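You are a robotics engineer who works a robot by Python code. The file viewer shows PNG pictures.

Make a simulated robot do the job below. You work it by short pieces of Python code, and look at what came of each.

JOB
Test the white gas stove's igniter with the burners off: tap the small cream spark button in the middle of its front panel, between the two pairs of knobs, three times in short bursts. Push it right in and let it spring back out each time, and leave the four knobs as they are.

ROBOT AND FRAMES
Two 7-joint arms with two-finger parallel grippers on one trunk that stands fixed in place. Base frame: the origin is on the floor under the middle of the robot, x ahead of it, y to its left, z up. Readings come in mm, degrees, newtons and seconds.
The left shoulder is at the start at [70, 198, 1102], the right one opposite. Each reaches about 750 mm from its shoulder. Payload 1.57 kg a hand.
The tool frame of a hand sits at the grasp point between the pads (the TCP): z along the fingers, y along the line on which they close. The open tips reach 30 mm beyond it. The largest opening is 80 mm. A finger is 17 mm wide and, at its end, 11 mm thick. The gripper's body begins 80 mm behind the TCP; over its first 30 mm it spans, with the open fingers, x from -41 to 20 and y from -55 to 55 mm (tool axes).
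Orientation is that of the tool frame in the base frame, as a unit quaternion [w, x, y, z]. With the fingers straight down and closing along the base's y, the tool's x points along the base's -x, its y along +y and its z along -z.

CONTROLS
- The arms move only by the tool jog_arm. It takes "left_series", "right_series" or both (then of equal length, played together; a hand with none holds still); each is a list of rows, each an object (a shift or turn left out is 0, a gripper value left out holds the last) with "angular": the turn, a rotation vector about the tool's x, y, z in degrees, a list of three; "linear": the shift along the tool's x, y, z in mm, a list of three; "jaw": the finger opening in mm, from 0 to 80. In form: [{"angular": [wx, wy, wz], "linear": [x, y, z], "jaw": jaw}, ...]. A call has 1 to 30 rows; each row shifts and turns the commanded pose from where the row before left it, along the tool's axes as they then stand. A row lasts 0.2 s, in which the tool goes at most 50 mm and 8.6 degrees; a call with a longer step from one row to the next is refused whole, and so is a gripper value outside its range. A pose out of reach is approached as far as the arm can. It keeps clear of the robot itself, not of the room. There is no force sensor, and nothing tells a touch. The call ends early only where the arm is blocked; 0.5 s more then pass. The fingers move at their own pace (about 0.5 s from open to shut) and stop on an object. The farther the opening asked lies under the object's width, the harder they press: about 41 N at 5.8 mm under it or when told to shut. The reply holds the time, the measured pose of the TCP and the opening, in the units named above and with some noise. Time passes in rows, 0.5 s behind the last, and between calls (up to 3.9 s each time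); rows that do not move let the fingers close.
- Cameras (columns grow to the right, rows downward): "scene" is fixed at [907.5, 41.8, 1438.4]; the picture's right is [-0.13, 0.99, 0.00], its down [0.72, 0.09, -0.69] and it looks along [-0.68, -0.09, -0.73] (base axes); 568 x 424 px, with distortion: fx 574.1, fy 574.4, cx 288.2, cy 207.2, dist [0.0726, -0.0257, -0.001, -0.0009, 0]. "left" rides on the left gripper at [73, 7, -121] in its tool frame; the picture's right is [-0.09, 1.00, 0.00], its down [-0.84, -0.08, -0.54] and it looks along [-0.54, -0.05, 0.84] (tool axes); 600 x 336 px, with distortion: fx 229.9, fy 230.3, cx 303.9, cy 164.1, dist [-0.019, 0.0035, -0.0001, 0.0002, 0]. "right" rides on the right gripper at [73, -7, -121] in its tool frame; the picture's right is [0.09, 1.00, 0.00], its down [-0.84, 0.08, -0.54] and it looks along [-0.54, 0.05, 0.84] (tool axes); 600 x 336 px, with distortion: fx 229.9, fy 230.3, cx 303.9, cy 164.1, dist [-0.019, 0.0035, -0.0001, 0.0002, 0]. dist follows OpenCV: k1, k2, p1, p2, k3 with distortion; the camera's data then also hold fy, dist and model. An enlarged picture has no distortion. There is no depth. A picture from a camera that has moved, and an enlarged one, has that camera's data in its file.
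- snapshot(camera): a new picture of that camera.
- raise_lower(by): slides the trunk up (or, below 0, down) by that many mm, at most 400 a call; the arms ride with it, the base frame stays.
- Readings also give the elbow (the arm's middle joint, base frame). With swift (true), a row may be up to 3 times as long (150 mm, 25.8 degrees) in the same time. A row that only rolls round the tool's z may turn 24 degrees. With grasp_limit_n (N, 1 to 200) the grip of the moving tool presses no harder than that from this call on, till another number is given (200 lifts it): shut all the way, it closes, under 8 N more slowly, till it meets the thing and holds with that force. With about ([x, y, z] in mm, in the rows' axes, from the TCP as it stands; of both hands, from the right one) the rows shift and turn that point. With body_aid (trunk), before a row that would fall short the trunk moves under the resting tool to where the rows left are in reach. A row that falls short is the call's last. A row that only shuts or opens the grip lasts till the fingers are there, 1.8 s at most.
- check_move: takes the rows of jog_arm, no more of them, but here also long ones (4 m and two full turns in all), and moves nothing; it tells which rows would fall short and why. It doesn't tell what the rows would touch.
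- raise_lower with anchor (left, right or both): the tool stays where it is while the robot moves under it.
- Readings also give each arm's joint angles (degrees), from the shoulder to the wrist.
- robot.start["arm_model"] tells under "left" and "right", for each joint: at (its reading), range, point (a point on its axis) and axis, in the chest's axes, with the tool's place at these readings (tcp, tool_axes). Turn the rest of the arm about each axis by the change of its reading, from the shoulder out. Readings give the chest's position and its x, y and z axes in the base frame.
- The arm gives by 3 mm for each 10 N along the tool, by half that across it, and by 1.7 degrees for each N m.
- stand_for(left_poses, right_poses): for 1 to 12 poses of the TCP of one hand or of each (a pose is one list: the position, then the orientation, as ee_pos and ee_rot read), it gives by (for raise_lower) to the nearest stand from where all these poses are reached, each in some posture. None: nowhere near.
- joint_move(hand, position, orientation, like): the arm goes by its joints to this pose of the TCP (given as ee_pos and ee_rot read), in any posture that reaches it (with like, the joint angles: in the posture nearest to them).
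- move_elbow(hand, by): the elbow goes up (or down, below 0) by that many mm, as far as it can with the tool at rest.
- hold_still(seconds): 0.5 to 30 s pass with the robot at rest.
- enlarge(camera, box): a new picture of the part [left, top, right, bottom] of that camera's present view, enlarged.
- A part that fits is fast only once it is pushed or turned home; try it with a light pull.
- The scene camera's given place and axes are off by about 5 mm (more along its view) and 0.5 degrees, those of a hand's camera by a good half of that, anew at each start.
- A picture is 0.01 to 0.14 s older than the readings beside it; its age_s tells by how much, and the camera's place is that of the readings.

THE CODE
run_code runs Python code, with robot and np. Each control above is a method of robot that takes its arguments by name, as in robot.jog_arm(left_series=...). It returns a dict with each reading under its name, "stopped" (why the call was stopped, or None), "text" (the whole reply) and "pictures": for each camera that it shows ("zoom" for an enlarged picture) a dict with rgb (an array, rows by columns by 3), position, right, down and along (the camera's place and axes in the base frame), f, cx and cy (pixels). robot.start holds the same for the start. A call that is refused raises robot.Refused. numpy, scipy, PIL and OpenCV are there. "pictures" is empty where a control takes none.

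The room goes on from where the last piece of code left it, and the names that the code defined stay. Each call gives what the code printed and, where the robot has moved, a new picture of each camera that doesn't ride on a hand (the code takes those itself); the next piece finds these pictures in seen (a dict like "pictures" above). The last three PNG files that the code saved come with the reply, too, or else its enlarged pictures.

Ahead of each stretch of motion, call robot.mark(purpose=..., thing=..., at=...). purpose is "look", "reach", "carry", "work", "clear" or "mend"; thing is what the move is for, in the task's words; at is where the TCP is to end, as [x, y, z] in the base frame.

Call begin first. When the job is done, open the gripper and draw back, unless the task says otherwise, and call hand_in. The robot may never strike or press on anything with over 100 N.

Request:
begin()

```text
The code runs in /workdir/runs/start0.
time: 0.0
left_ee_pos: [506.6, 155.9, 1036.5]
left_ee_rot: [-0.001, 0.0, 1.0, 0.0]
left_grip_width: 79.9
left_joint angles: [93.0, 35.2, -66.4, 90.1, 92.7, -115.3, 56.0]
left_elbow: [289.6, 324.2, 1122.6]
right_ee_pos: [442.0, -201.6, 1054.5]
right_ee_rot: [-0.002, 0.0, 1.0, -0.001]
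right_grip_width: 80.2
right_joint angles: [101.0, 50.4, -73.6, 83.6, -85.4, 115.3, -144.8]
right_elbow: [244.7, -373.5, 1146.0]
trunk travel left (down, up): [-675.0, 265.0]
chest position: [3.2, -0.5, 1100.9]
chest axes: [[1.0, 0.0004, -0.003], [-0.0004, 1.0, 0.0003], [0.003, -0.0003, 1.0]]
at 0 s; pictures: scene
```

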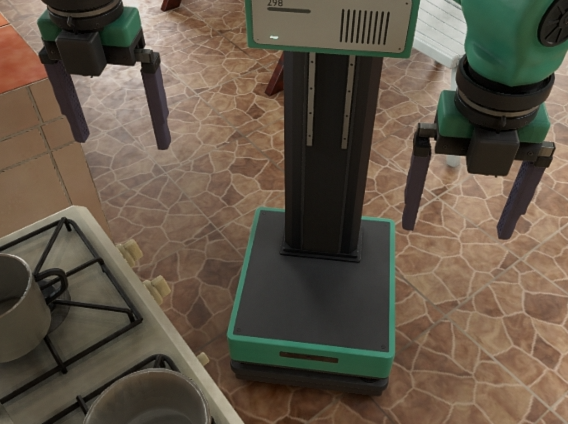

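```python
from PIL import Image
import json
print(robot.start.keys())
print(robot.start["arm_model"])
def save(p,name,scale=1):
    im=Image.fromarray(np.asarray(p['rgb']).astype(np.uint8))
    if scale!=1: im=im.resize((im.width*scale,im.height*scale),Image.LANCZOS)
    im.save(name)
L=robot.snapshot(camera="left"); R=robot.snapshot(camera="right")
pl=L['pictures']['left']; pr=R['pictures']['right']
save(pl,'l.png',2); save(pr,'r.png',2)
z=robot.enlarge(camera="scene",box=[80,210,280,424])
save(z['pictures']['zoom'],'z.png')
for p in (pl,pr,z['pictures']['zoom']): print({k:v for k,v in p.items() if k!='rgb'})
```

```text
dict_keys(['stopped', 'text', 'time', 'left_ee_pos', 'left_ee_rot', 'left_grip_width', 'left_joint angles', 'left_elbow', 'right_ee_pos', 'right_ee_rot', 'right_grip_width', 'right_joint angles', 'right_elbow', 'trunk travel left (down, up)', 'chest position', 'chest axes', 'pictures', 'arm_model'])
{'left': {'at': [93.04, 35.19, -66.4, 90.09, 92.72, -115.27, 56.03], 'range': [[-66.0, 170.0], [-23.0, 147.0], [-147.0, 147.0], [2.0, 144.0], [-164.0, 164.0], [-115.0, 115.0], [-172.0, 172.0]], 'point': [[66.7, 133.8, 0.5], [66.7, 198.7, 0.5], [127.8, 241.9, 3.9], [284.6, 321.8, 23.8], [353.2, 269.4, 64.3], [498.5, 156.1, 147.7], [498.7, 156.1, 92.7]], 'axis': [[0.0, -1.0, 0.0003], [-0.0561, 0.0003, 0.9984], [-0.816, -0.5763, -0.0457], [0.2817, -0.3274, -0.9019], [-0.5036, 0.7497, -0.4294], [-0.8292, -0.559, -0.0034], [-0.0044, 0.0004, 1.0]], 'slides': [False, False, False, False, False, False, False], 'tcp': [499.4, 156.1, -62.3], 'tool_axes': [[-1.0, -0.0002, -0.0044], [-0.0002, 1.0, -0.0004], [0.0044, -0.0004, -1.0]]}, 'right': {'at': [100.97, 50.39, -73.64, 83.57, -85.39, 115.25, -144.79], 'range': [[-66.0, 170.0], [-23.0, 147.0], [-147.0, 147.0], [2.0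, 144.0], [-164.0, 164.0], [-115.0, 115.0], [-172.0, 172.0]], 'point': [[66.7, -133.2, 0.5], [66.7, -198.0, 0.6], [113.5, -255.8, 9.8], [241.6, -373.5, 43.0], [324.0, -349.1, 84.4], [433.7, -201.0, 167.7], [434.0, -201.0, 112.7]], 'axis': [[0.0, -1.0, 0.0003], [0.1933, -0.0003, -0.9811], [0.6255, -0.7704, 0.1234], [-0.3983, -0.1793, 0.8995], [0.7367, 0.5217, 0.4302], [-0.5767, 0.8169, -0.0031], [0.0051, -0.0002, -1.0]], 'slides': [False, False, False, False, False, False, False], 'tcp': [434.8, -201.1, -42.3], 'tool_axes': [[-1.0, -0.0002, -0.0051], [-0.0002, 1.0, -0.0002], [0.0051, -0.0002, -1.0]]}}
{'position': array([ 433.4,  161.9, 1158.4]), 'right': array([9.150e-02, 9.958e-01, 6.000e-04]), 'down': array([ 0.8377, -0.0773,  0.5406]), 'along': array([ 0.5383, -0.049 , -0.8413]), 'f': 229.9, 'cx': 303.9, 'cy': 164.1, 'fy': 230.3, 'dist': array([-0.019 ,  0.0035, -0.0001,  0.0002,  0.    ]), 'model': 'radial', 'age_s': 0.032}
{'position': array([ 370. , -207.8, 1177.7]), 'right': array([-0.0926,  0.9957,  0.0014]), 'down': array([0.8374, 0.0771, 0.5411]), 'along': array([ 0.5388,  0.0513, -0.8409]), 'f': 229.9, 'cx': 303.9, 'cy': 164.1, 'fy': 230.3, 'dist': array([-0.019 ,  0.0035, -0.0001,  0.0002,  0.    ]), 'model': 'radial', 'age_s': 0.029}
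{'position': array([ 907.5,   41.8, 1438.4]), 'right': array([-0.1276,  0.9918,  0.    ]), 'down': array([ 0.7194,  0.0925, -0.6884]), 'along': array([-0.6827, -0.0878, -0.7254]), 'f': 1140.4, 'cx': 496.7, 'cy': -5.7, 'age_s': 0.045}
at 0 s; pictures: l.png, r.png, z.png
```

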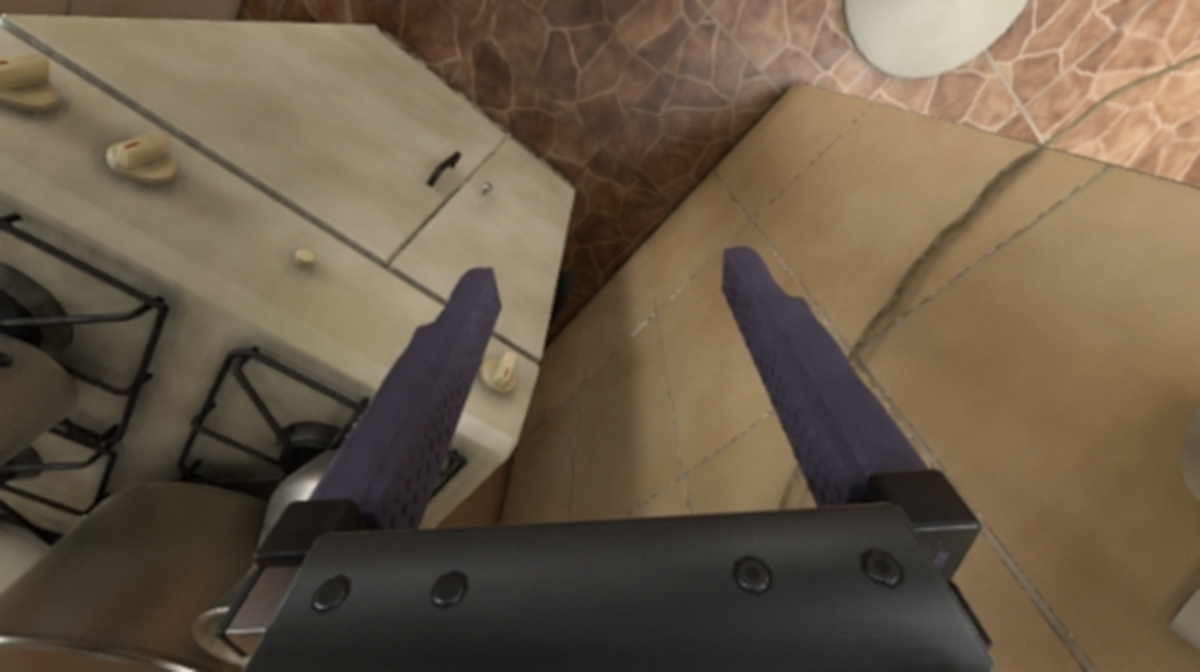

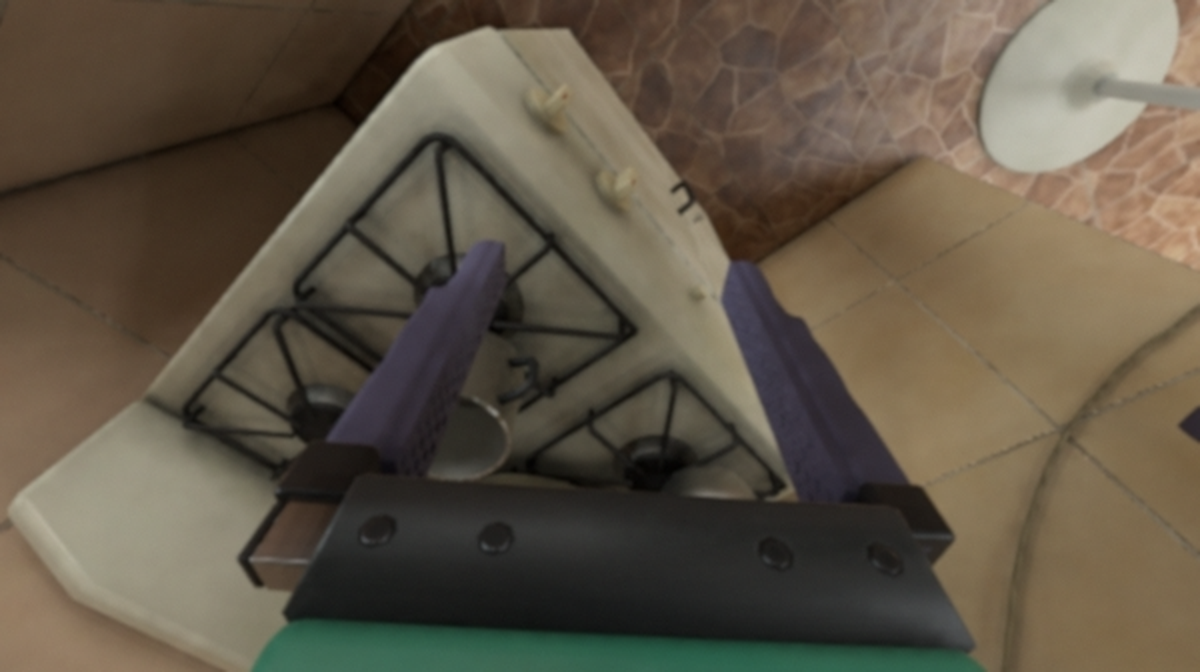

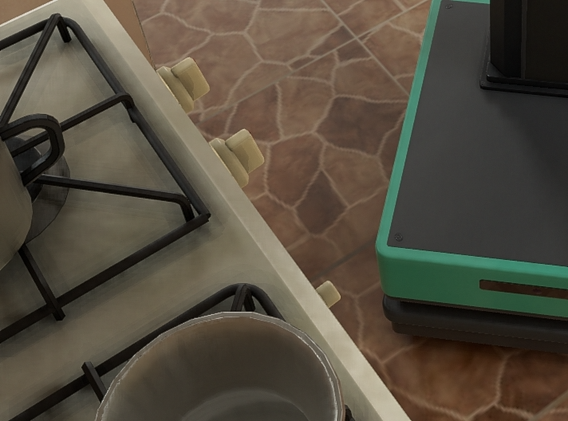

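```python
zl=robot.enlarge(camera="left",box=[102,100,202,156])['pictures']['zoom']
zr=robot.enlarge(camera="right",box=[300,119,400,175])['pictures']['zoom']
zs=robot.enlarge(camera="scene",box=[155,322,250,393])['pictures']['zoom']
save(zl,'zl.png',2);save(zr,'zr.png',2);save(zs,'zs.png',2)
for p in (zl,zr,zs): print(p['rgb'].shape,{k:v for k,v in p.items() if k!='rgb'})
```

```text
(332, 600, 3) {'position': array([ 433.4,  161.9, 1158.4]), 'right': array([9.150e-02, 9.958e-01, 6.000e-04]), 'down': array([ 0.8377, -0.0773,  0.5406]), 'along': array([ 0.5383, -0.049 , -0.8413]), 'f': 1344.7, 'cx': 1198.4, 'cy': 379.4, 'age_s': 0.032}
(332, 600, 3) {'position': array([ 370. , -207.8, 1177.7]), 'right': array([-0.0926,  0.9957,  0.0014]), 'down': array([0.8374, 0.0771, 0.5411]), 'along': array([ 0.5388,  0.0513, -0.8409]), 'f': 1361.6, 'cx': 25.8, 'cy': 267.3, 'age_s': 0.029}
(421, 568, 3) {'position': array([ 907.5,   41.8, 1438.4]), 'right': array([-0.1276,  0.9918,  0.    ]), 'down': array([ 0.7194,  0.0925, -0.6884]), 'along': array([-0.6827, -0.0878, -0.7254]), 'f': 3431.9, 'cx': 792.5, 'cy': -681.6, 'age_s': 0.045}
at 0 s; pictures: zl.png, zr.png, zs.png
```

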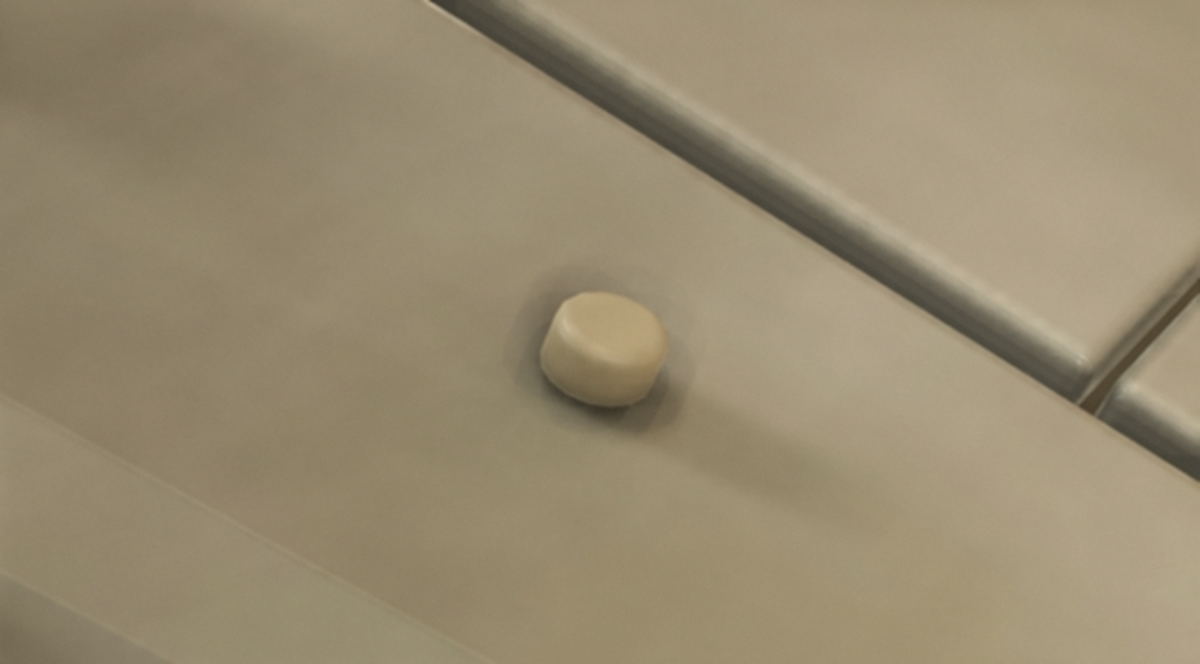

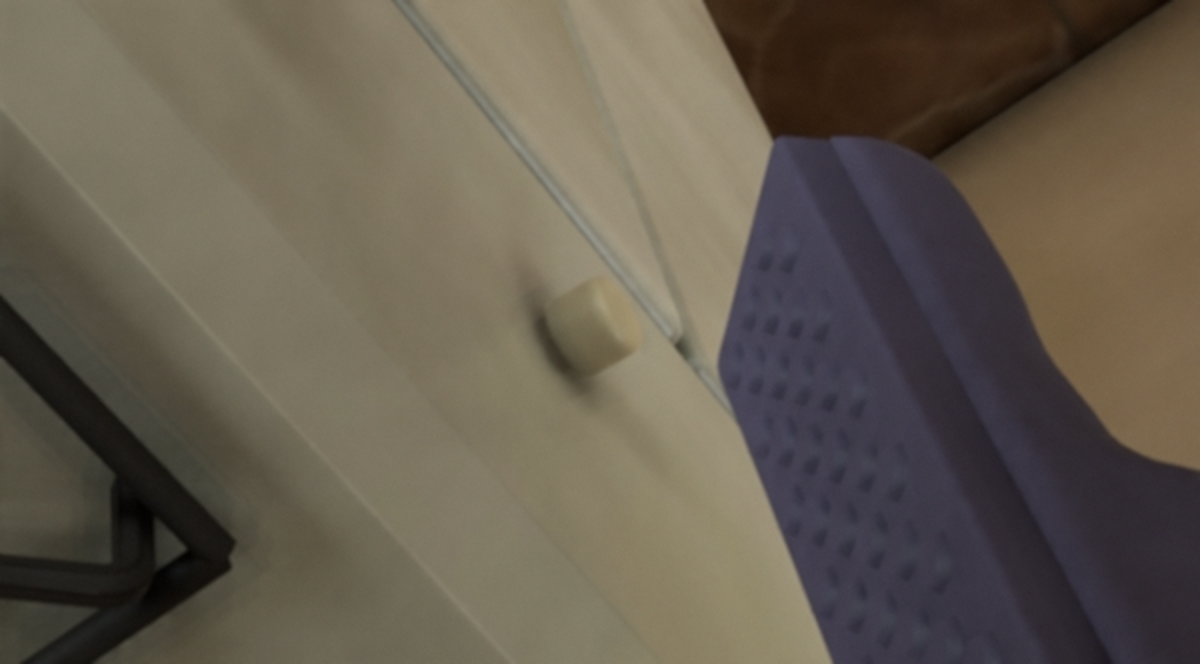

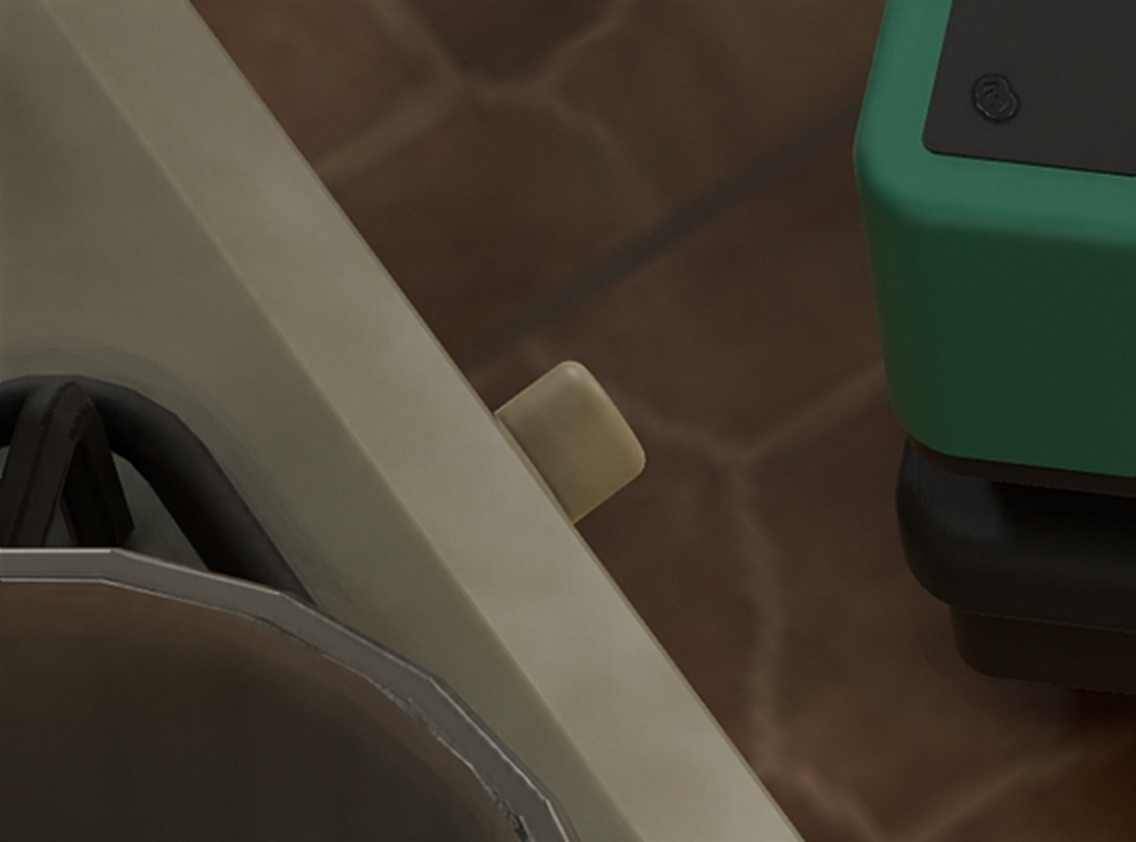

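```python
import cv2
def ray(p,u,v):
    f=p['f'];fy=p.get('fy',f)
    if 'dist' in p and p['dist'] is not None:
        K=np.array([[f,0,p['cx']],[0,fy,p['cy']],[0,0,1]])
        x,y=cv2.undistortPoints(np.array([[[u,v]]],float),K,np.array(p['dist'],float))[0,0]
    else: x,y=(u-p['cx'])/f,(v-p['cy'])/fy
    d=np.array(p['along'])+x*np.array(p['right'])+y*np.array(p['down'])
    return np.array(p['position'],float),d/np.linalg.norm(d)
def tri(rs):
    A=np.zeros((3,3));b=np.zeros(3)
    for o,d in rs:
        M=np.eye(3)-np.outer(d,d);A+=M;b+=M@o
    X=np.linalg.solve(A,b)
    return X,[round(float(np.linalg.norm(np.cross(X-o,d))),1) for o,d in rs]
def proj(p,X):
    d=np.array(X)-p['position'];z=d@p['along']
    return np.array([p['cx']+p['f']*(d@p['right'])/z,p['cy']+p.get('fy',p['f'])*(d@p['down'])/z])
def h(u): return (u+0.5)/2-0.5
rs=[ray(zl,h(613),h(328)),ray(zr,h(619),h(314)),ray(zs,h(611),h(410))]
print(tri(rs),tri(rs[:2]),tri(rs[1:]),tri([rs[0],rs[2]]))
zz=z['pictures']['zoom']
print('k1',tri([ray(pl,h(22),h(72)),ray(pr,h(558),h(100)),ray(zz,192,77)]))
print('k2',tri([ray(pl,h(142),h(150)),ray(pr,h(625),h(181)),ray(zz,246,150)]))
# edge planes
def plane(p,a,b):
    o,d1=ray(p,*a);_,d2=ray(p,*b);n=np.cross(d1,d2);return o,n/np.linalg.norm(n)
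for p,a,b in [(zl,(h(425),h(0)),(h(1199),h(483))),(zr,(h(393),h(0)),(h(730),h(412))),(zs,(h(188),h(0)),(h(803),h(841))),(zr,(h(0),h(110)),(h(510),h(663))),(zs,(h(48),h(0)),(h(641),h(841))),(pl,(h(0),h(25)),(h(540),h(365)))]:
    o,n=plane(p,a,b);d=np.cross(n,[0,0,1]);d/=np.linalg.norm(d);print(d,np.degrees(np.arctan2(d[1],d[0])))
zl2=robot.enlarge(camera="left",box=[0,0,300,250])['pictures']['zoom'];save(zl2,'zl2.png',2)
zs2=robot.enlarge(camera="scene",box=[0,0,568,424])['pictures']['zoom'];save(zs2,'zs2.png',2)
```

```text
(array([ 565.48929075, -102.9613085 ,  800.16831783]), [3.4, 3.9, 3.3]) (array([ 561.6902724 , -101.82571878,  806.18475605]), [1.8, 1.8]) (array([ 565.86396658, -101.39174277,  796.22588371]), [2.7, 2.7]) (array([ 566.96536551, -105.24448224,  799.13547454]), [2.4, 2.4])
k1 (array([ 415.36729262, -242.17157871,  801.04875578]), [1.3, 1.8, 1.7])
k2 (array([ 471.34823694, -186.81153553,  802.04399832]), [3.5, 3.5, 3.3])
[-0.70908828 -0.70511972  0.        ] -135.1607832257821
[-0.70190804 -0.71226758  0.        ] -134.5802873724749
[-0.70778233 -0.70643059  0.        ] -135.05476453453736
[-0.70178112 -0.71239263  0.        ] -134.5700789585759
[-0.71155989 -0.70262545  0.        ] -135.36197422858024
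[-0.70840739 -0.70580378  0.        ] -135.10548318373134
at 0 s; pictures: zl2.png, zs2.png
```

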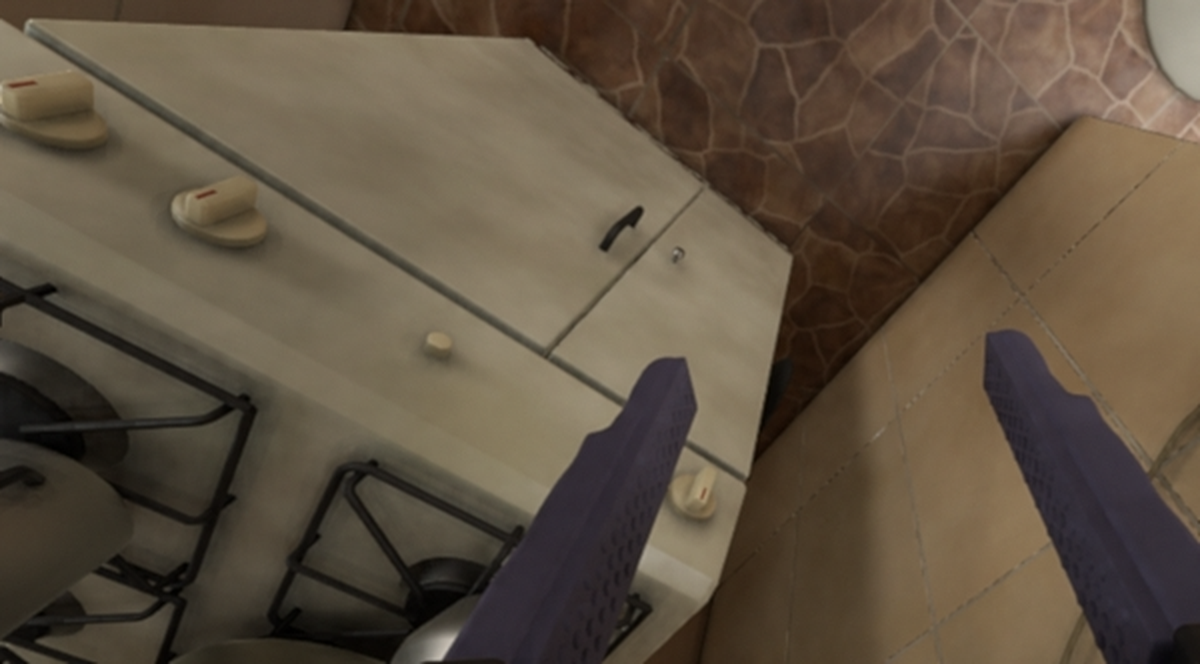

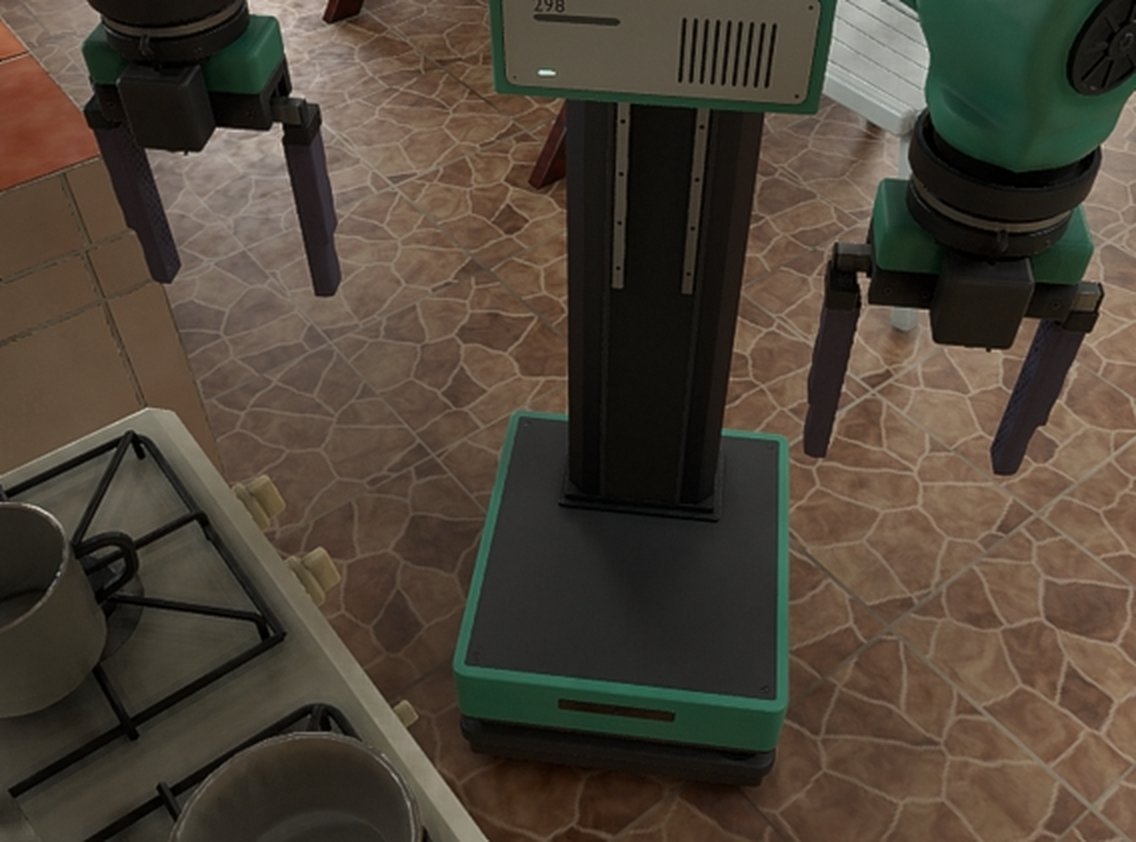

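```python
n=np.array([-1,1,0])/2**.5; t=np.array([1,1,0])/2**.5; up=np.array([0,0,1.])
def r2(p,u,v):
    o,d=ray(p,h(u),h(v)); return np.array([o@n,o[2]]),np.array([d@n,d[2]])/np.hypot(d@n,d[2])
def tri2(rs):
    A=np.zeros((2,2));b=np.zeros(2)
    for o,d in rs:
        M=np.eye(2)-np.outer(d,d);A+=M;b+=M@o
    X=np.linalg.solve(A,b);return X.round(1),[round(float((X-o)[0]*d[1]-(X-o)[1]*d[0]),1) for o,d in rs]
print('line1',tri2([r2(zl,90,619),r2(zr,255,386),r2(zs,345,420)]),tri2([r2(zl,90,619),r2(zr,255,386)]))
print('line2',tri2([r2(zl,247,530),r2(zr,500,485),r2(zs,495,420)]),tri2([r2(zl,247,530),r2(zr,500,485)]))
print('line3',tri2([r2(zl,1080,405),r2(zr,675,344)]))
print('btn',tri2([r2(zl,613,328),r2(zr,619,314),r2(zs,611,410)]),tri2([r2(zl,613,328),r2(zr,619,314)]))
def floor(p,u,v,z0=0):
    o,d=ray(p,h(u),h(v));X=o+d*(z0-o[2])/d[2];return X.round(),round(X@t),round(X@n)
print('wall',floor(pl,795,85),floor(pl,560,330),floor(pr,918,158),floor(pl,1199,185))
print('stove base',floor(pl,378,25),floor(pl,573,185))
print('fan',floor(pr,1080,85))
B=np.array([565.,-103,800]);print(B@t,B@n)
X,e=tri([ray(pl,h(445),h(165)),ray(pr,h(688),h(195))]);print('handle',X,X@t,X@n,e)
za=robot.enlarge(camera="left",box=[0,10,110,110])['pictures']['zoom'];save(za,'za.png',2)
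zb=robot.enlarge(camera="right",box=[230,0,350,120])['pictures']['zoom'];save(zb,'zb.png',2)
zc=robot.enlarge(camera="scene",box=[95,225,195,320])['pictures']['zoom'];save(zc,'zc.png',2)
```

```text
line1 (array([-506.2,  861.7]), [-2.0, 3.8, -2.3]) (array([-499.5,  870.7]), [0.0, -0.0])
line2 (array([-492.7,  849.3]), [-1.9, 3.6, -2.3]) (array([-486.8,  858. ]), [-0.0, 0.0])
line3 (array([-470.3,  763.4]), [0.0, -0.0])
btn (array([-472.7,  801.1]), [-1.9, 4.1, -2.6]) (array([-466.9,  811.5]), [0.0, -0.0])
wall (array([566., 572.,   0.]), 804, 4) (array([1166.,  -50.,    0.]), 789, -860) (array([554., 583.,   0.]), 803, 21) (array([ 881., 1630.,    0.]), 1776, 530)
stove base (array([ 369., -322.,    0.]), 33, -489) (array([742.,  46.,   0.]), 557, -493)
fan (array([360., 886.,   0.]), 881, 372)
326.6833329081849 -472.34732983261375
handle [559.62182753 -73.24370666 510.89938255] 343.92126748726116 -447.50351080028213 [3.0, 3.0]
at 0 s; pictures: za.png, zb.png, zc.png
```

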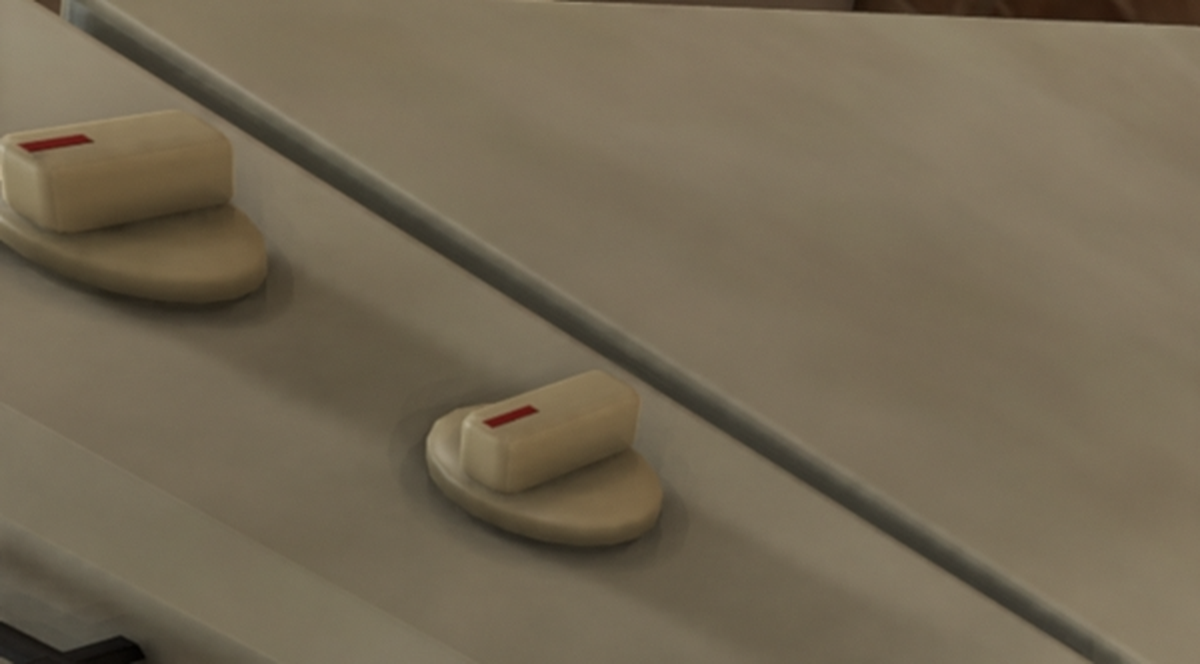

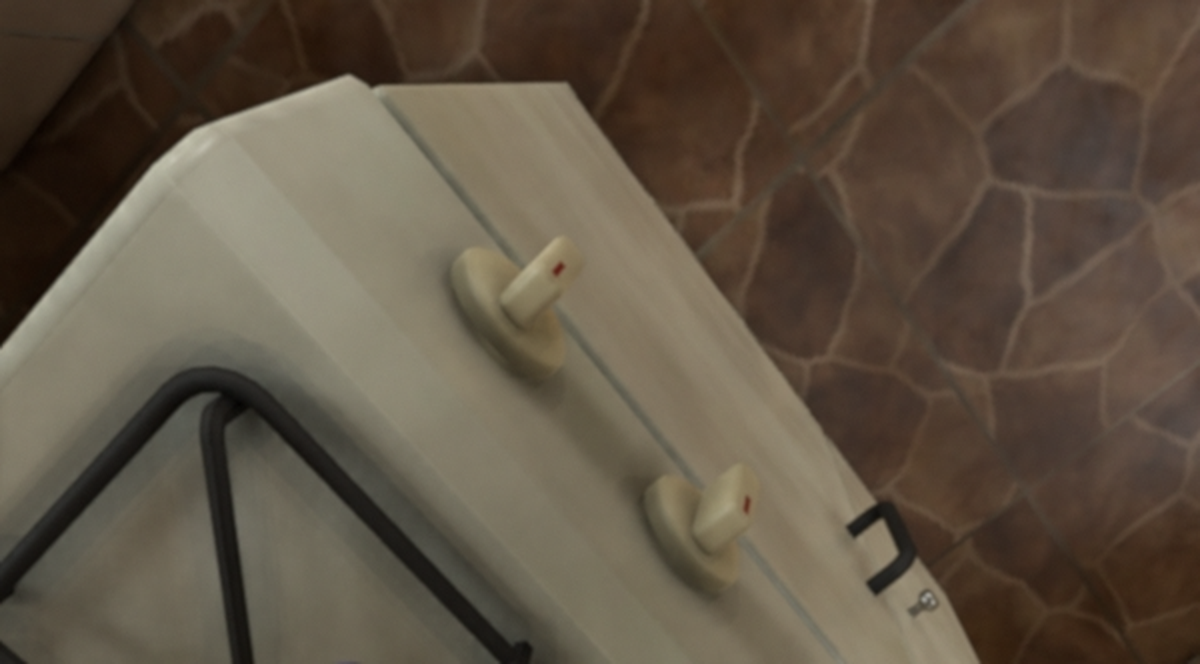

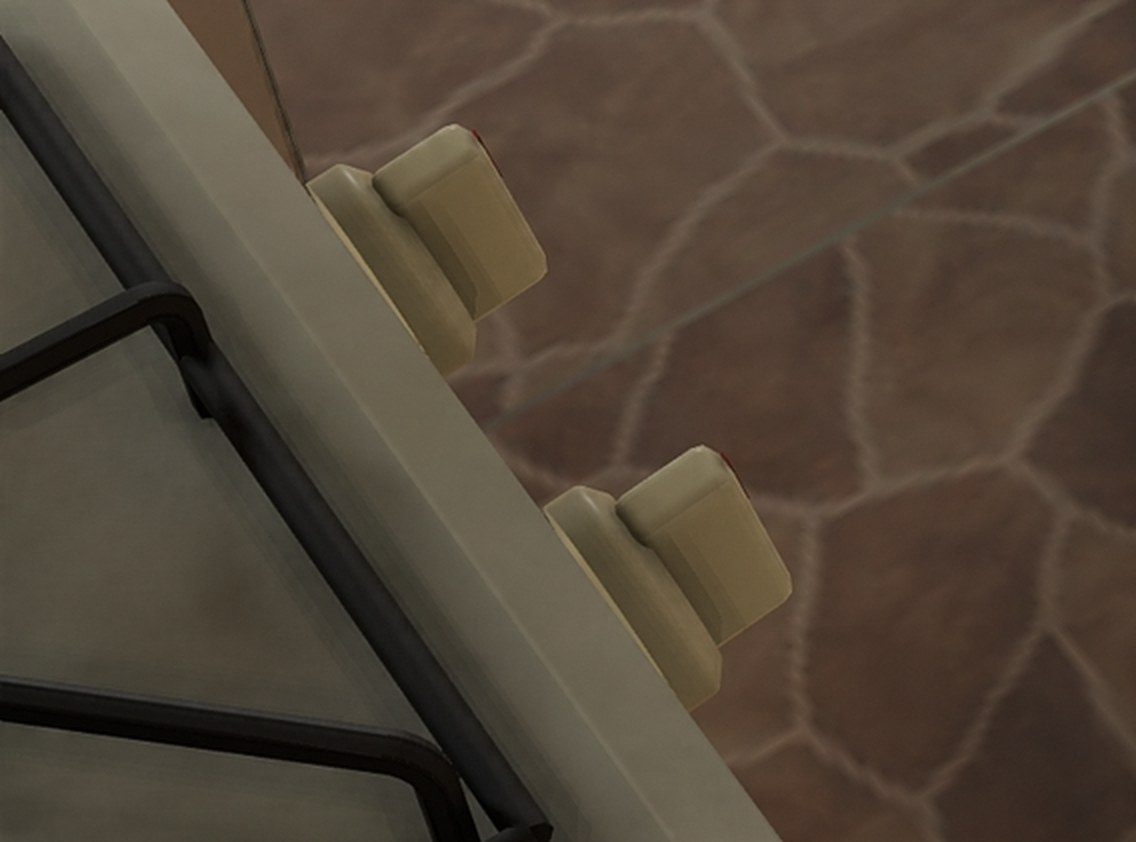

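```python
from scipy.spatial.transform import Rotation as Rot, Slerp
def q2R(q): return Rot.from_quat([q[1],q[2],q[3],q[0]])
def R2q(R): x,y,z_,w=R.as_quat(); return [w,x,y,z_]
tilt=np.radians(10)
d=-n*np.cos(tilt)-up*np.sin(tilt)
ty=t.copy(); tx=np.cross(ty,d)
Rg=Rot.from_matrix(np.c_[tx,ty,d]); print(tx,ty,d,R2q(Rg))
B=np.array([563.5,-102.5,803.])
def rows_from(P0,R0,poses,jaws=None):
    rows=[];P,R=np.array(P0,float),R0
    for i,(P1,R1) in enumerate(poses):
        r={"linear":[float(v) for v in R.inv().apply(P1-P)],"angular":[float(v) for v in (R.inv()*R1).as_rotvec(degrees=True)]}
        if jaws is not None: r["jaw"]=float(jaws[i])
        rows.append(r);P,R=P1,R1
    return rows
def ease(N,a=0.25):
    v=np.array([min(1,(i+.5)/N/a,(N-i-.5)/N/a) for i in range(N)]);return np.cumsum(v)/v.sum()
P0=np.array(robot.start['left_ee_pos']);R0=q2R(robot.start['left_ee_rot'])
P1=B-d*120
N=16;s=ease(N);sl=Slerp([0,1],Rot.concatenate([R0,Rg]))
C=P1-d*70+up*20
poses=[((1-u)**2*P0+2*u*(1-u)*(0.5*C+0.5*(P0+P1)/2)+u*u*P1,sl(min(u,1))) for u in s]
jaws=[max(0,80*(1-u/0.7)) for u in s]
rows=rows_from(P0,R0,poses,jaws)
print(max(np.linalg.norm(r['linear']) for r in rows),max(np.linalg.norm(r['angular']) for r in rows))
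for p,_ in poses: print(p.round(),round(p@n))
c=robot.check_move(left_series=rows+[{"linear":[0,0,50]},{"linear":[0,0,55]}]);print(c['text'])
print(robot.stand_for(left_poses=[list(P1)+R2q(Rg),list(B-d*15)+R2q(Rg)])['text'])
```

```text
[-0.1227878   0.1227878  -0.98480775] [0.70710678 0.70710678 0.        ] [ 0.69636424 -0.69636424 -0.17364818] [np.float64(0.5938583163412474), np.float64(0.29315251683697435), np.float64(0.7077327819916305), np.float64(-0.24598416875659654)]
27.43921662195706 7.499570689105439
[ 506.  154. 1034.] -249
[ 503.  147. 1025.] -252
[ 499.  136. 1010.] -256
[494. 121. 991.] -263
[488. 105. 969.] -271
[484.  89. 949.] -279
[480.  74. 930.] -288
[478.  59. 912.] -296
[476.  45. 894.] -305
[475.  31. 878.] -314
[475.  18. 863.] -323
[476.   5. 849.] -333
[477.  -6. 837.] -342
[479. -13. 830.] -348
[480. -18. 825.] -351
[480. -19. 824.] -353
every row is in reach
by: -100.0
at 0 s; pictures: scene
```

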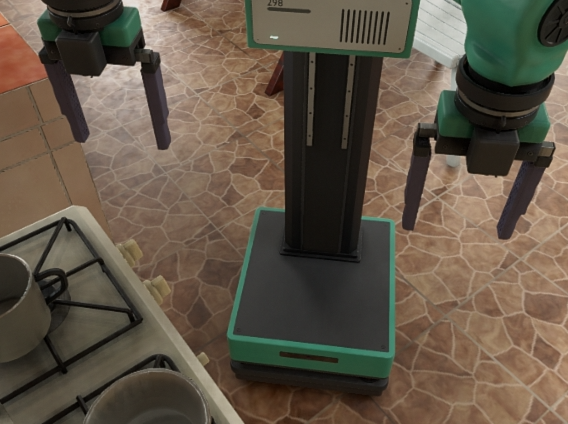

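```python
from scipy.optimize import least_squares
am=robot.start['arm_model']['left']
cp=np.array(robot.start['chest position']);ca=np.array(robot.start['chest axes']).T
def fk(q):
    R=Rot.identity();T=np.zeros(3);pts=[]
    for i in range(7):
        p=R.apply(am['point'][i])+T;a=R.apply(am['axis'][i]);pts.append(p)
        Ri=Rot.from_rotvec(a/np.linalg.norm(a)*np.radians(q[i]-am['at'][i]))
        R=Ri*R;T=Ri.apply(T-p)+p
    P=R.apply(am['tcp'])+T;M=R.as_matrix()@np.array(am['tool_axes']).T
    return ca@P+cp,Rot.from_matrix(ca@M),[ca@p+cp for p in pts]
q=np.array(am['at']);lo,hi=np.array(am['range']).T
q=np.clip(q,lo+.1,hi-.1)
for P,R in poses+[(B-d*70,Rg),(B-d*15,Rg)]:
    q0=q.copy()
    def f(q):
        a,b,_=fk(q);return np.r_[a-P,(b.inv()*R).as_rotvec(degrees=True)*3,0.03*(q-q0)]
    r=least_squares(f,q,bounds=(lo,hi));q=r.x
    print(q.round(),np.abs(r.fun[:6]).max().round(2),fk(q)[2][3].round(),fk(q)[2][5].round())
```

```text
[  93.   35.  -67.   90.   92. -114.   55.] 0.0 [ 288.  321. 1122.] [ 503.  155. 1244.]
[  91.   37.  -66.   95.   91. -111.   56.] 0.0 [ 284.  329. 1116.] [ 492.  152. 1234.]
[  88.   40.  -66.  102.   89. -106.   57.] 0.0 [ 277.  340. 1105.] [ 474.  148. 1218.]
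[ 84.  44. -67. 111.  84. -99.  58.] 0.01 [ 267.  354. 1091.] [ 449.  143. 1195.]
[ 79.  48. -68. 120.  77. -91.  59.] 0.01 [ 255.  366. 1076.] [ 423.  138. 1166.]
[ 74.  51. -70. 127.  67. -82.  60.] 0.01 [ 243.  376. 1061.] [ 400.  135. 1136.]
[ 69.  54. -73. 131.  56. -74.  61.] 0.01 [ 231.  383. 1047.] [ 380.  133. 1104.]
[ 62.  55. -76. 134.  43. -65.  62.] 0.01 [ 219.  388. 1031.] [ 362.  132. 1071.]
[ 56.  56. -79. 133.  29. -57.  63.] 0.01 [ 208.  389. 1014.] [ 348.  131. 1037.]
[ 49.  55. -80. 131.  14. -48.  66.] 0.01 [197. 388. 996.] [ 337.  130. 1002.]
[ 41.  54. -79. 125.  -1. -39.  68.] 0.02 [185. 383. 975.] [331. 130. 966.]
[ 31.  50. -73. 118. -16. -28.  72.] 0.02 [169. 372. 950.] [328. 130. 930.]
[ 20.  44. -64. 110. -28. -18.  72.] 0.03 [148. 354. 920.] [328. 129. 900.]
[ 11.  38. -55. 105. -36.  -9.  69.] 0.02 [127. 332. 896.] [331. 128. 878.]
[  7.  33. -50. 101. -38.  -4.  66.] 0.01 [115. 316. 884.] [333. 127. 865.]
[  6.  31. -48. 100. -39.  -2.  64.] 0.0 [111. 310. 880.] [334. 127. 860.]
[ 14.  22. -51.  88. -38.  -1.  63.] 0.0 [143. 272. 873.] [368.  92. 852.]
[ 20.  10. -51.  72. -38.   2.  59.] 0.01 [173. 221. 873.] [407.  54. 842.]
at 0 s; pictures: none, as the robot has not moved
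```

```python
robot.mark(purpose="reach",thing="spark button",at=[float(v) for v in P1])
m1=robot.jog_arm(left_series=rows);print(m1['text'])
s1=robot.snapshot(camera="left");p1=s1['pictures']['left'];save(p1,'l1.png',2)
uv=proj(p1,B);print(uv)
z1=robot.enlarge(camera="left",box=[int(uv[0]-50),int(uv[1]-22),int(uv[0]+50),int(uv[1]+34)])['pictures']['zoom'];save(z1,'z1.png',2)
print({k:v for k,v in z1.items() if k!='rgb'})
```

```text
time: 4.3
left_ee_pos: [478.8, -19.0, 822.7]
left_ee_rot: [0.593, 0.292, 0.71, -0.244]
left_grip_width: 0.0
left_joint angles: [4.8, 30.9, -44.2, 97.9, -63.0, 2.4, 88.1]
left_elbow: [108.1, 308.7, 878.9]
right_ee_pos: [442.2, -202.1, 1054.7]
right_ee_rot: [-0.002, 0.0, 1.0, -0.001]
right_grip_width: 80.2
right_joint angles: [100.9, 50.3, -73.7, 83.2, -85.5, 115.2, -145.0]
right_elbow: [246.8, -371.4, 1144.2]
left joints allow a turn about the tool's z of: [270.0, -220.0]
trunk travel left (down, up): [-675.0, 265.0]
chest position: [3.4, -0.8, 1101.1]
chest axes: [[1.0, 0.0, -0.0023], [0.0, 1.0, 0.0004], [0.0023, -0.0004, 1.0]]
[303.63609477  98.32683124]
{'position': array([390.7,  79.4, 773.5]), 'right': array([0.7137, 0.6944, 0.0917]), 'down': array([-0.3296,  0.2173,  0.9188]), 'along': array([ 0.6181, -0.686 ,  0.384 ]), 'f': 1357.4, 'cx': 305.2, 'cy': 521.1, 'age_s': 0.017}
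at 4 s; pictures: scene, l1.png, z1.png
```

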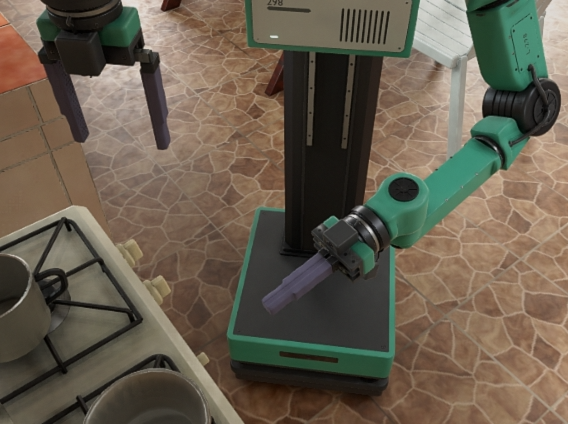

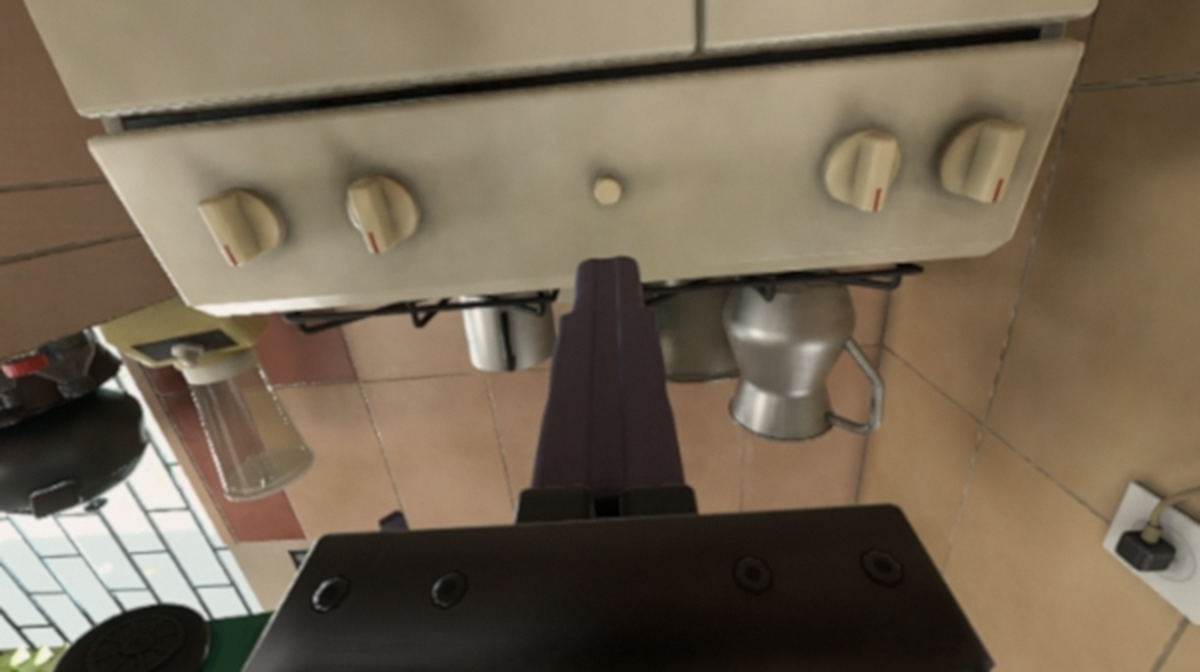

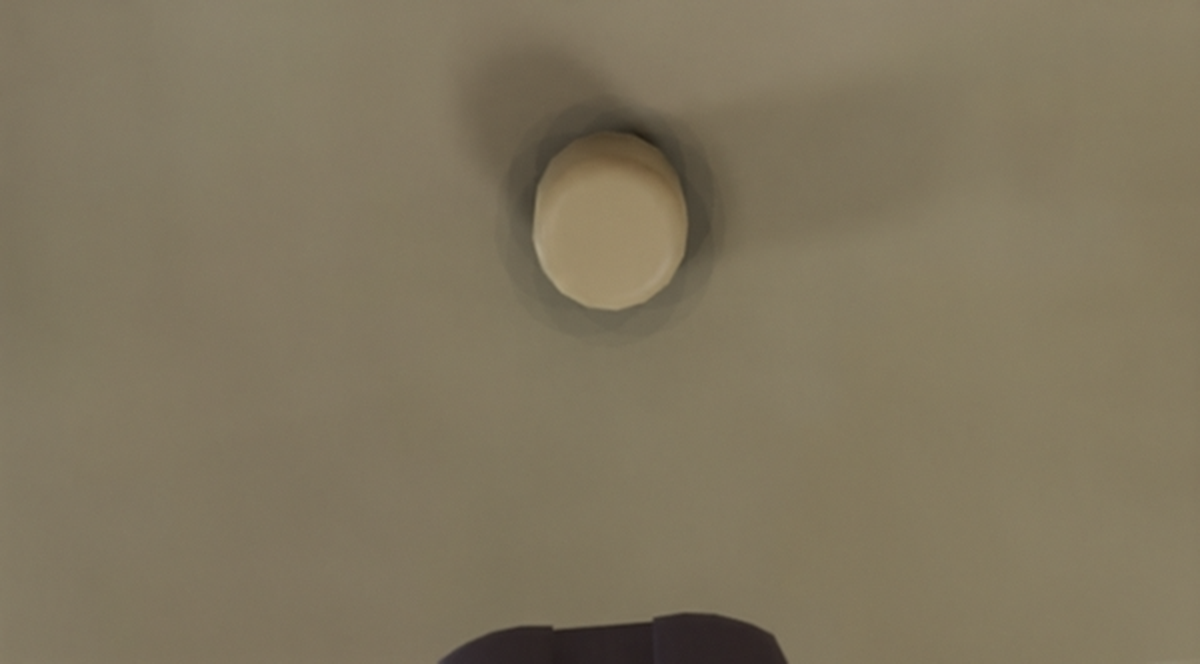

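```python
rB1=ray(z1,h(610),h(239))
rl=ray(zl,h(613),h(328));rr=ray(zr,h(619),h(314));rsn=ray(zs,h(611),h(410))
for name,rs in [('L0+L1',[rl,rB1]),('R+L1',[rr,rB1]),('S+L1',[rsn,rB1]),('all',[rl,rr,rsn,rB1])]:
    X,e=tri(rs);print(name,X.round(1),e,'tool',Rg.inv().apply(X-P1).round(1))
Pm=np.array(s1.get('left_ee_pos',m1['left_ee_pos']));Rm=q2R(s1.get('left_ee_rot',m1['left_ee_rot']))
print(s1['text'])
zt=robot.enlarge(camera="left",box=[254,110,354,166])['pictures']['zoom'];save(zt,'zt.png',2)
zs3=robot.enlarge(camera="scene",box=[185,270,325,375])['pictures']['zoom'];save(zs3,'zs3.png',2)
for off in [(0,0,30),(8.5,0,30),(-8.5,0,30),(8.5,11,30),(8.5,-11,30),(-8.5,11,30),(-8.5,-11,30)]:
    X=Pm+Rm.apply(off);print(off,(proj(zt,X)*2+.5).round(),(proj(zs3,X)*2+.5).round())
```

```text
L0+L1 [ 566.  -105.7  801.2] [0.8, 0.8] tool [  1.1  -0.5 124.3]
R+L1 [ 562.4 -100.4  800.5] [0.2, 0.2] tool [  2.9   0.7 118.2]
S+L1 [ 567.6 -104.   800.2] [1.7, 1.7] tool [  2.1   1.8 124.4]
all [ 565.3 -103.   800.5] [3.1, 3.9, 3.6, 0.6] tool [  2.2   0.9 122.1]
taken
(0, 0, 30) [585. 288.] [653. 293.]
(8.5, 0, 30) [571. 158.] [662. 318.]
(-8.5, 0, 30) [598. 411.] [644. 268.]
(8.5, 11, 30) [757. 141.] [703. 364.]
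(8.5, -11, 30) [387. 174.] [622. 272.]
(-8.5, 11, 30) [774. 396.] [685. 315.]
(-8.5, -11, 30) [423. 425.] [603. 222.]
at 4 s; pictures: zt.png, zs3.png
```

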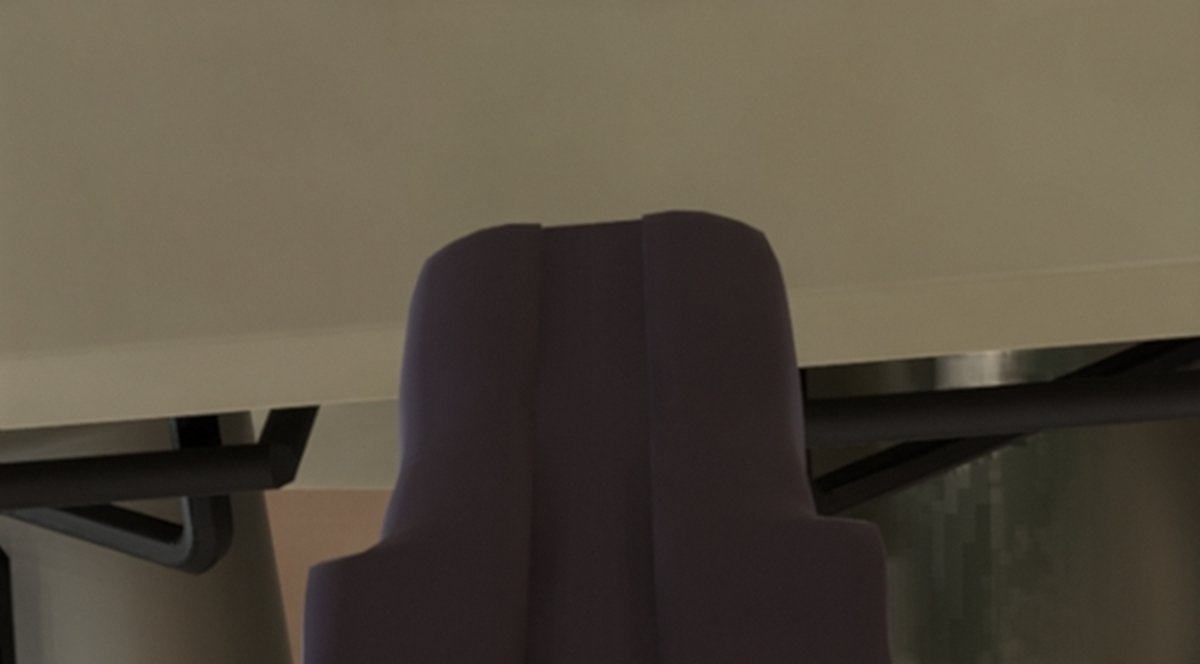

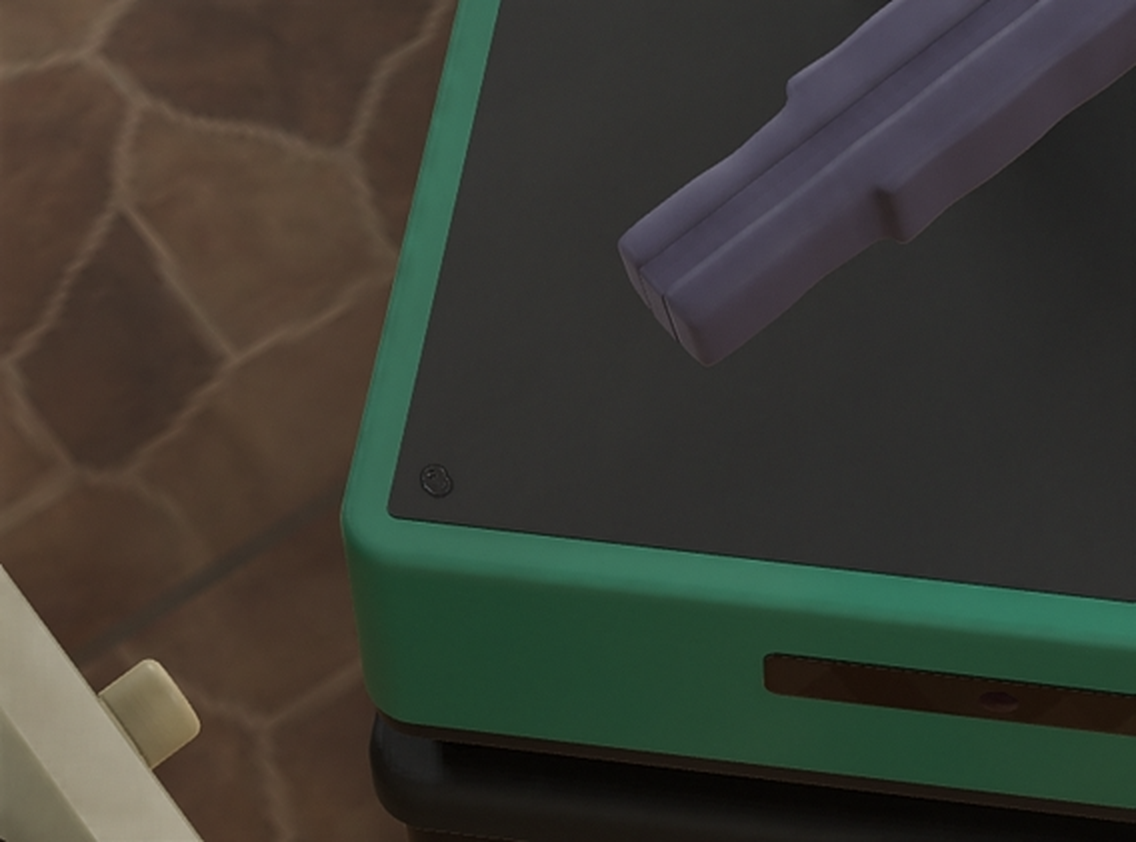

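```python
import time
print(m1['pictures'].keys())
P2=P1+Rg.apply([1.2,0.4,82])
s=ease(6,0.4)
rows2=rows_from(P1,Rg,[(P1+(P2-P1)*u,Rg) for u in s])
robot.mark(purpose="reach",thing="spark button",at=[float(v) for v in P2])
t0=time.time();m2=robot.jog_arm(left_series=rows2);print(time.time()-t0,m2['text'])
print('tool err',Rg.inv().apply(np.array(m2['left_ee_pos'])-P2))
t0=time.time();zs4=robot.enlarge(camera="scene",box=[170,315,265,386])['pictures']['zoom'];print(time.time()-t0);save(zs4,'zs4.png',2)
z2=robot.enlarge(camera="left",box=[254,100,354,156])['pictures']['zoom'];save(z2,'z2.png',2)
print({k:v for k,v in zs4.items() if k!='rgb'})
```

```text
dict_keys([])
1.4256207942962646 time: 6.0
left_ee_pos: [536.5, -76.3, 807.7]
left_ee_rot: [0.594, 0.292, 0.708, -0.245]
left_grip_width: 0.0
left_joint angles: [14.8, 12.4, -42.4, 76.3, -70.3, 8.0, 88.0]
left_elbow: [152.8, 233.7, 865.6]
right_ee_pos: [442.0, -202.7, 1055.4]
right_ee_rot: [-0.002, 0.0, 1.0, 0.0]
right_grip_width: 80.2
right_joint angles: [101.0, 50.3, -73.7, 83.3, -85.4, 115.3, -145.0]
right_elbow: [246.8, -371.4, 1144.2]
left joints allow a turn about the tool's z of: [260.0, -210.0]
trunk travel left (down, up): [-675.0, 265.0]
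chest position: [3.6, -1.1, 1100.7]
chest axes: [[1.0, 0.0, -0.0025], [0.0, 1.0, 0.0007], [0.0025, -0.0007, 1.0]]
tool err [ 0.70371473 -0.96568542  0.13727598]
0.8732268810272217
{'position': array([ 907.5,   41.8, 1438.4]), 'right': array([-0.1276,  0.9918,  0.    ]), 'down': array([ 0.7194,  0.0925, -0.6884]), 'along': array([-0.6827, -0.0878, -0.7254]), 'f': 3431.9, 'cx': 703.9, 'cy': -640.8, 'age_s': 0.096}
at 6 s; pictures: scene, zs4.png, z2.png
```

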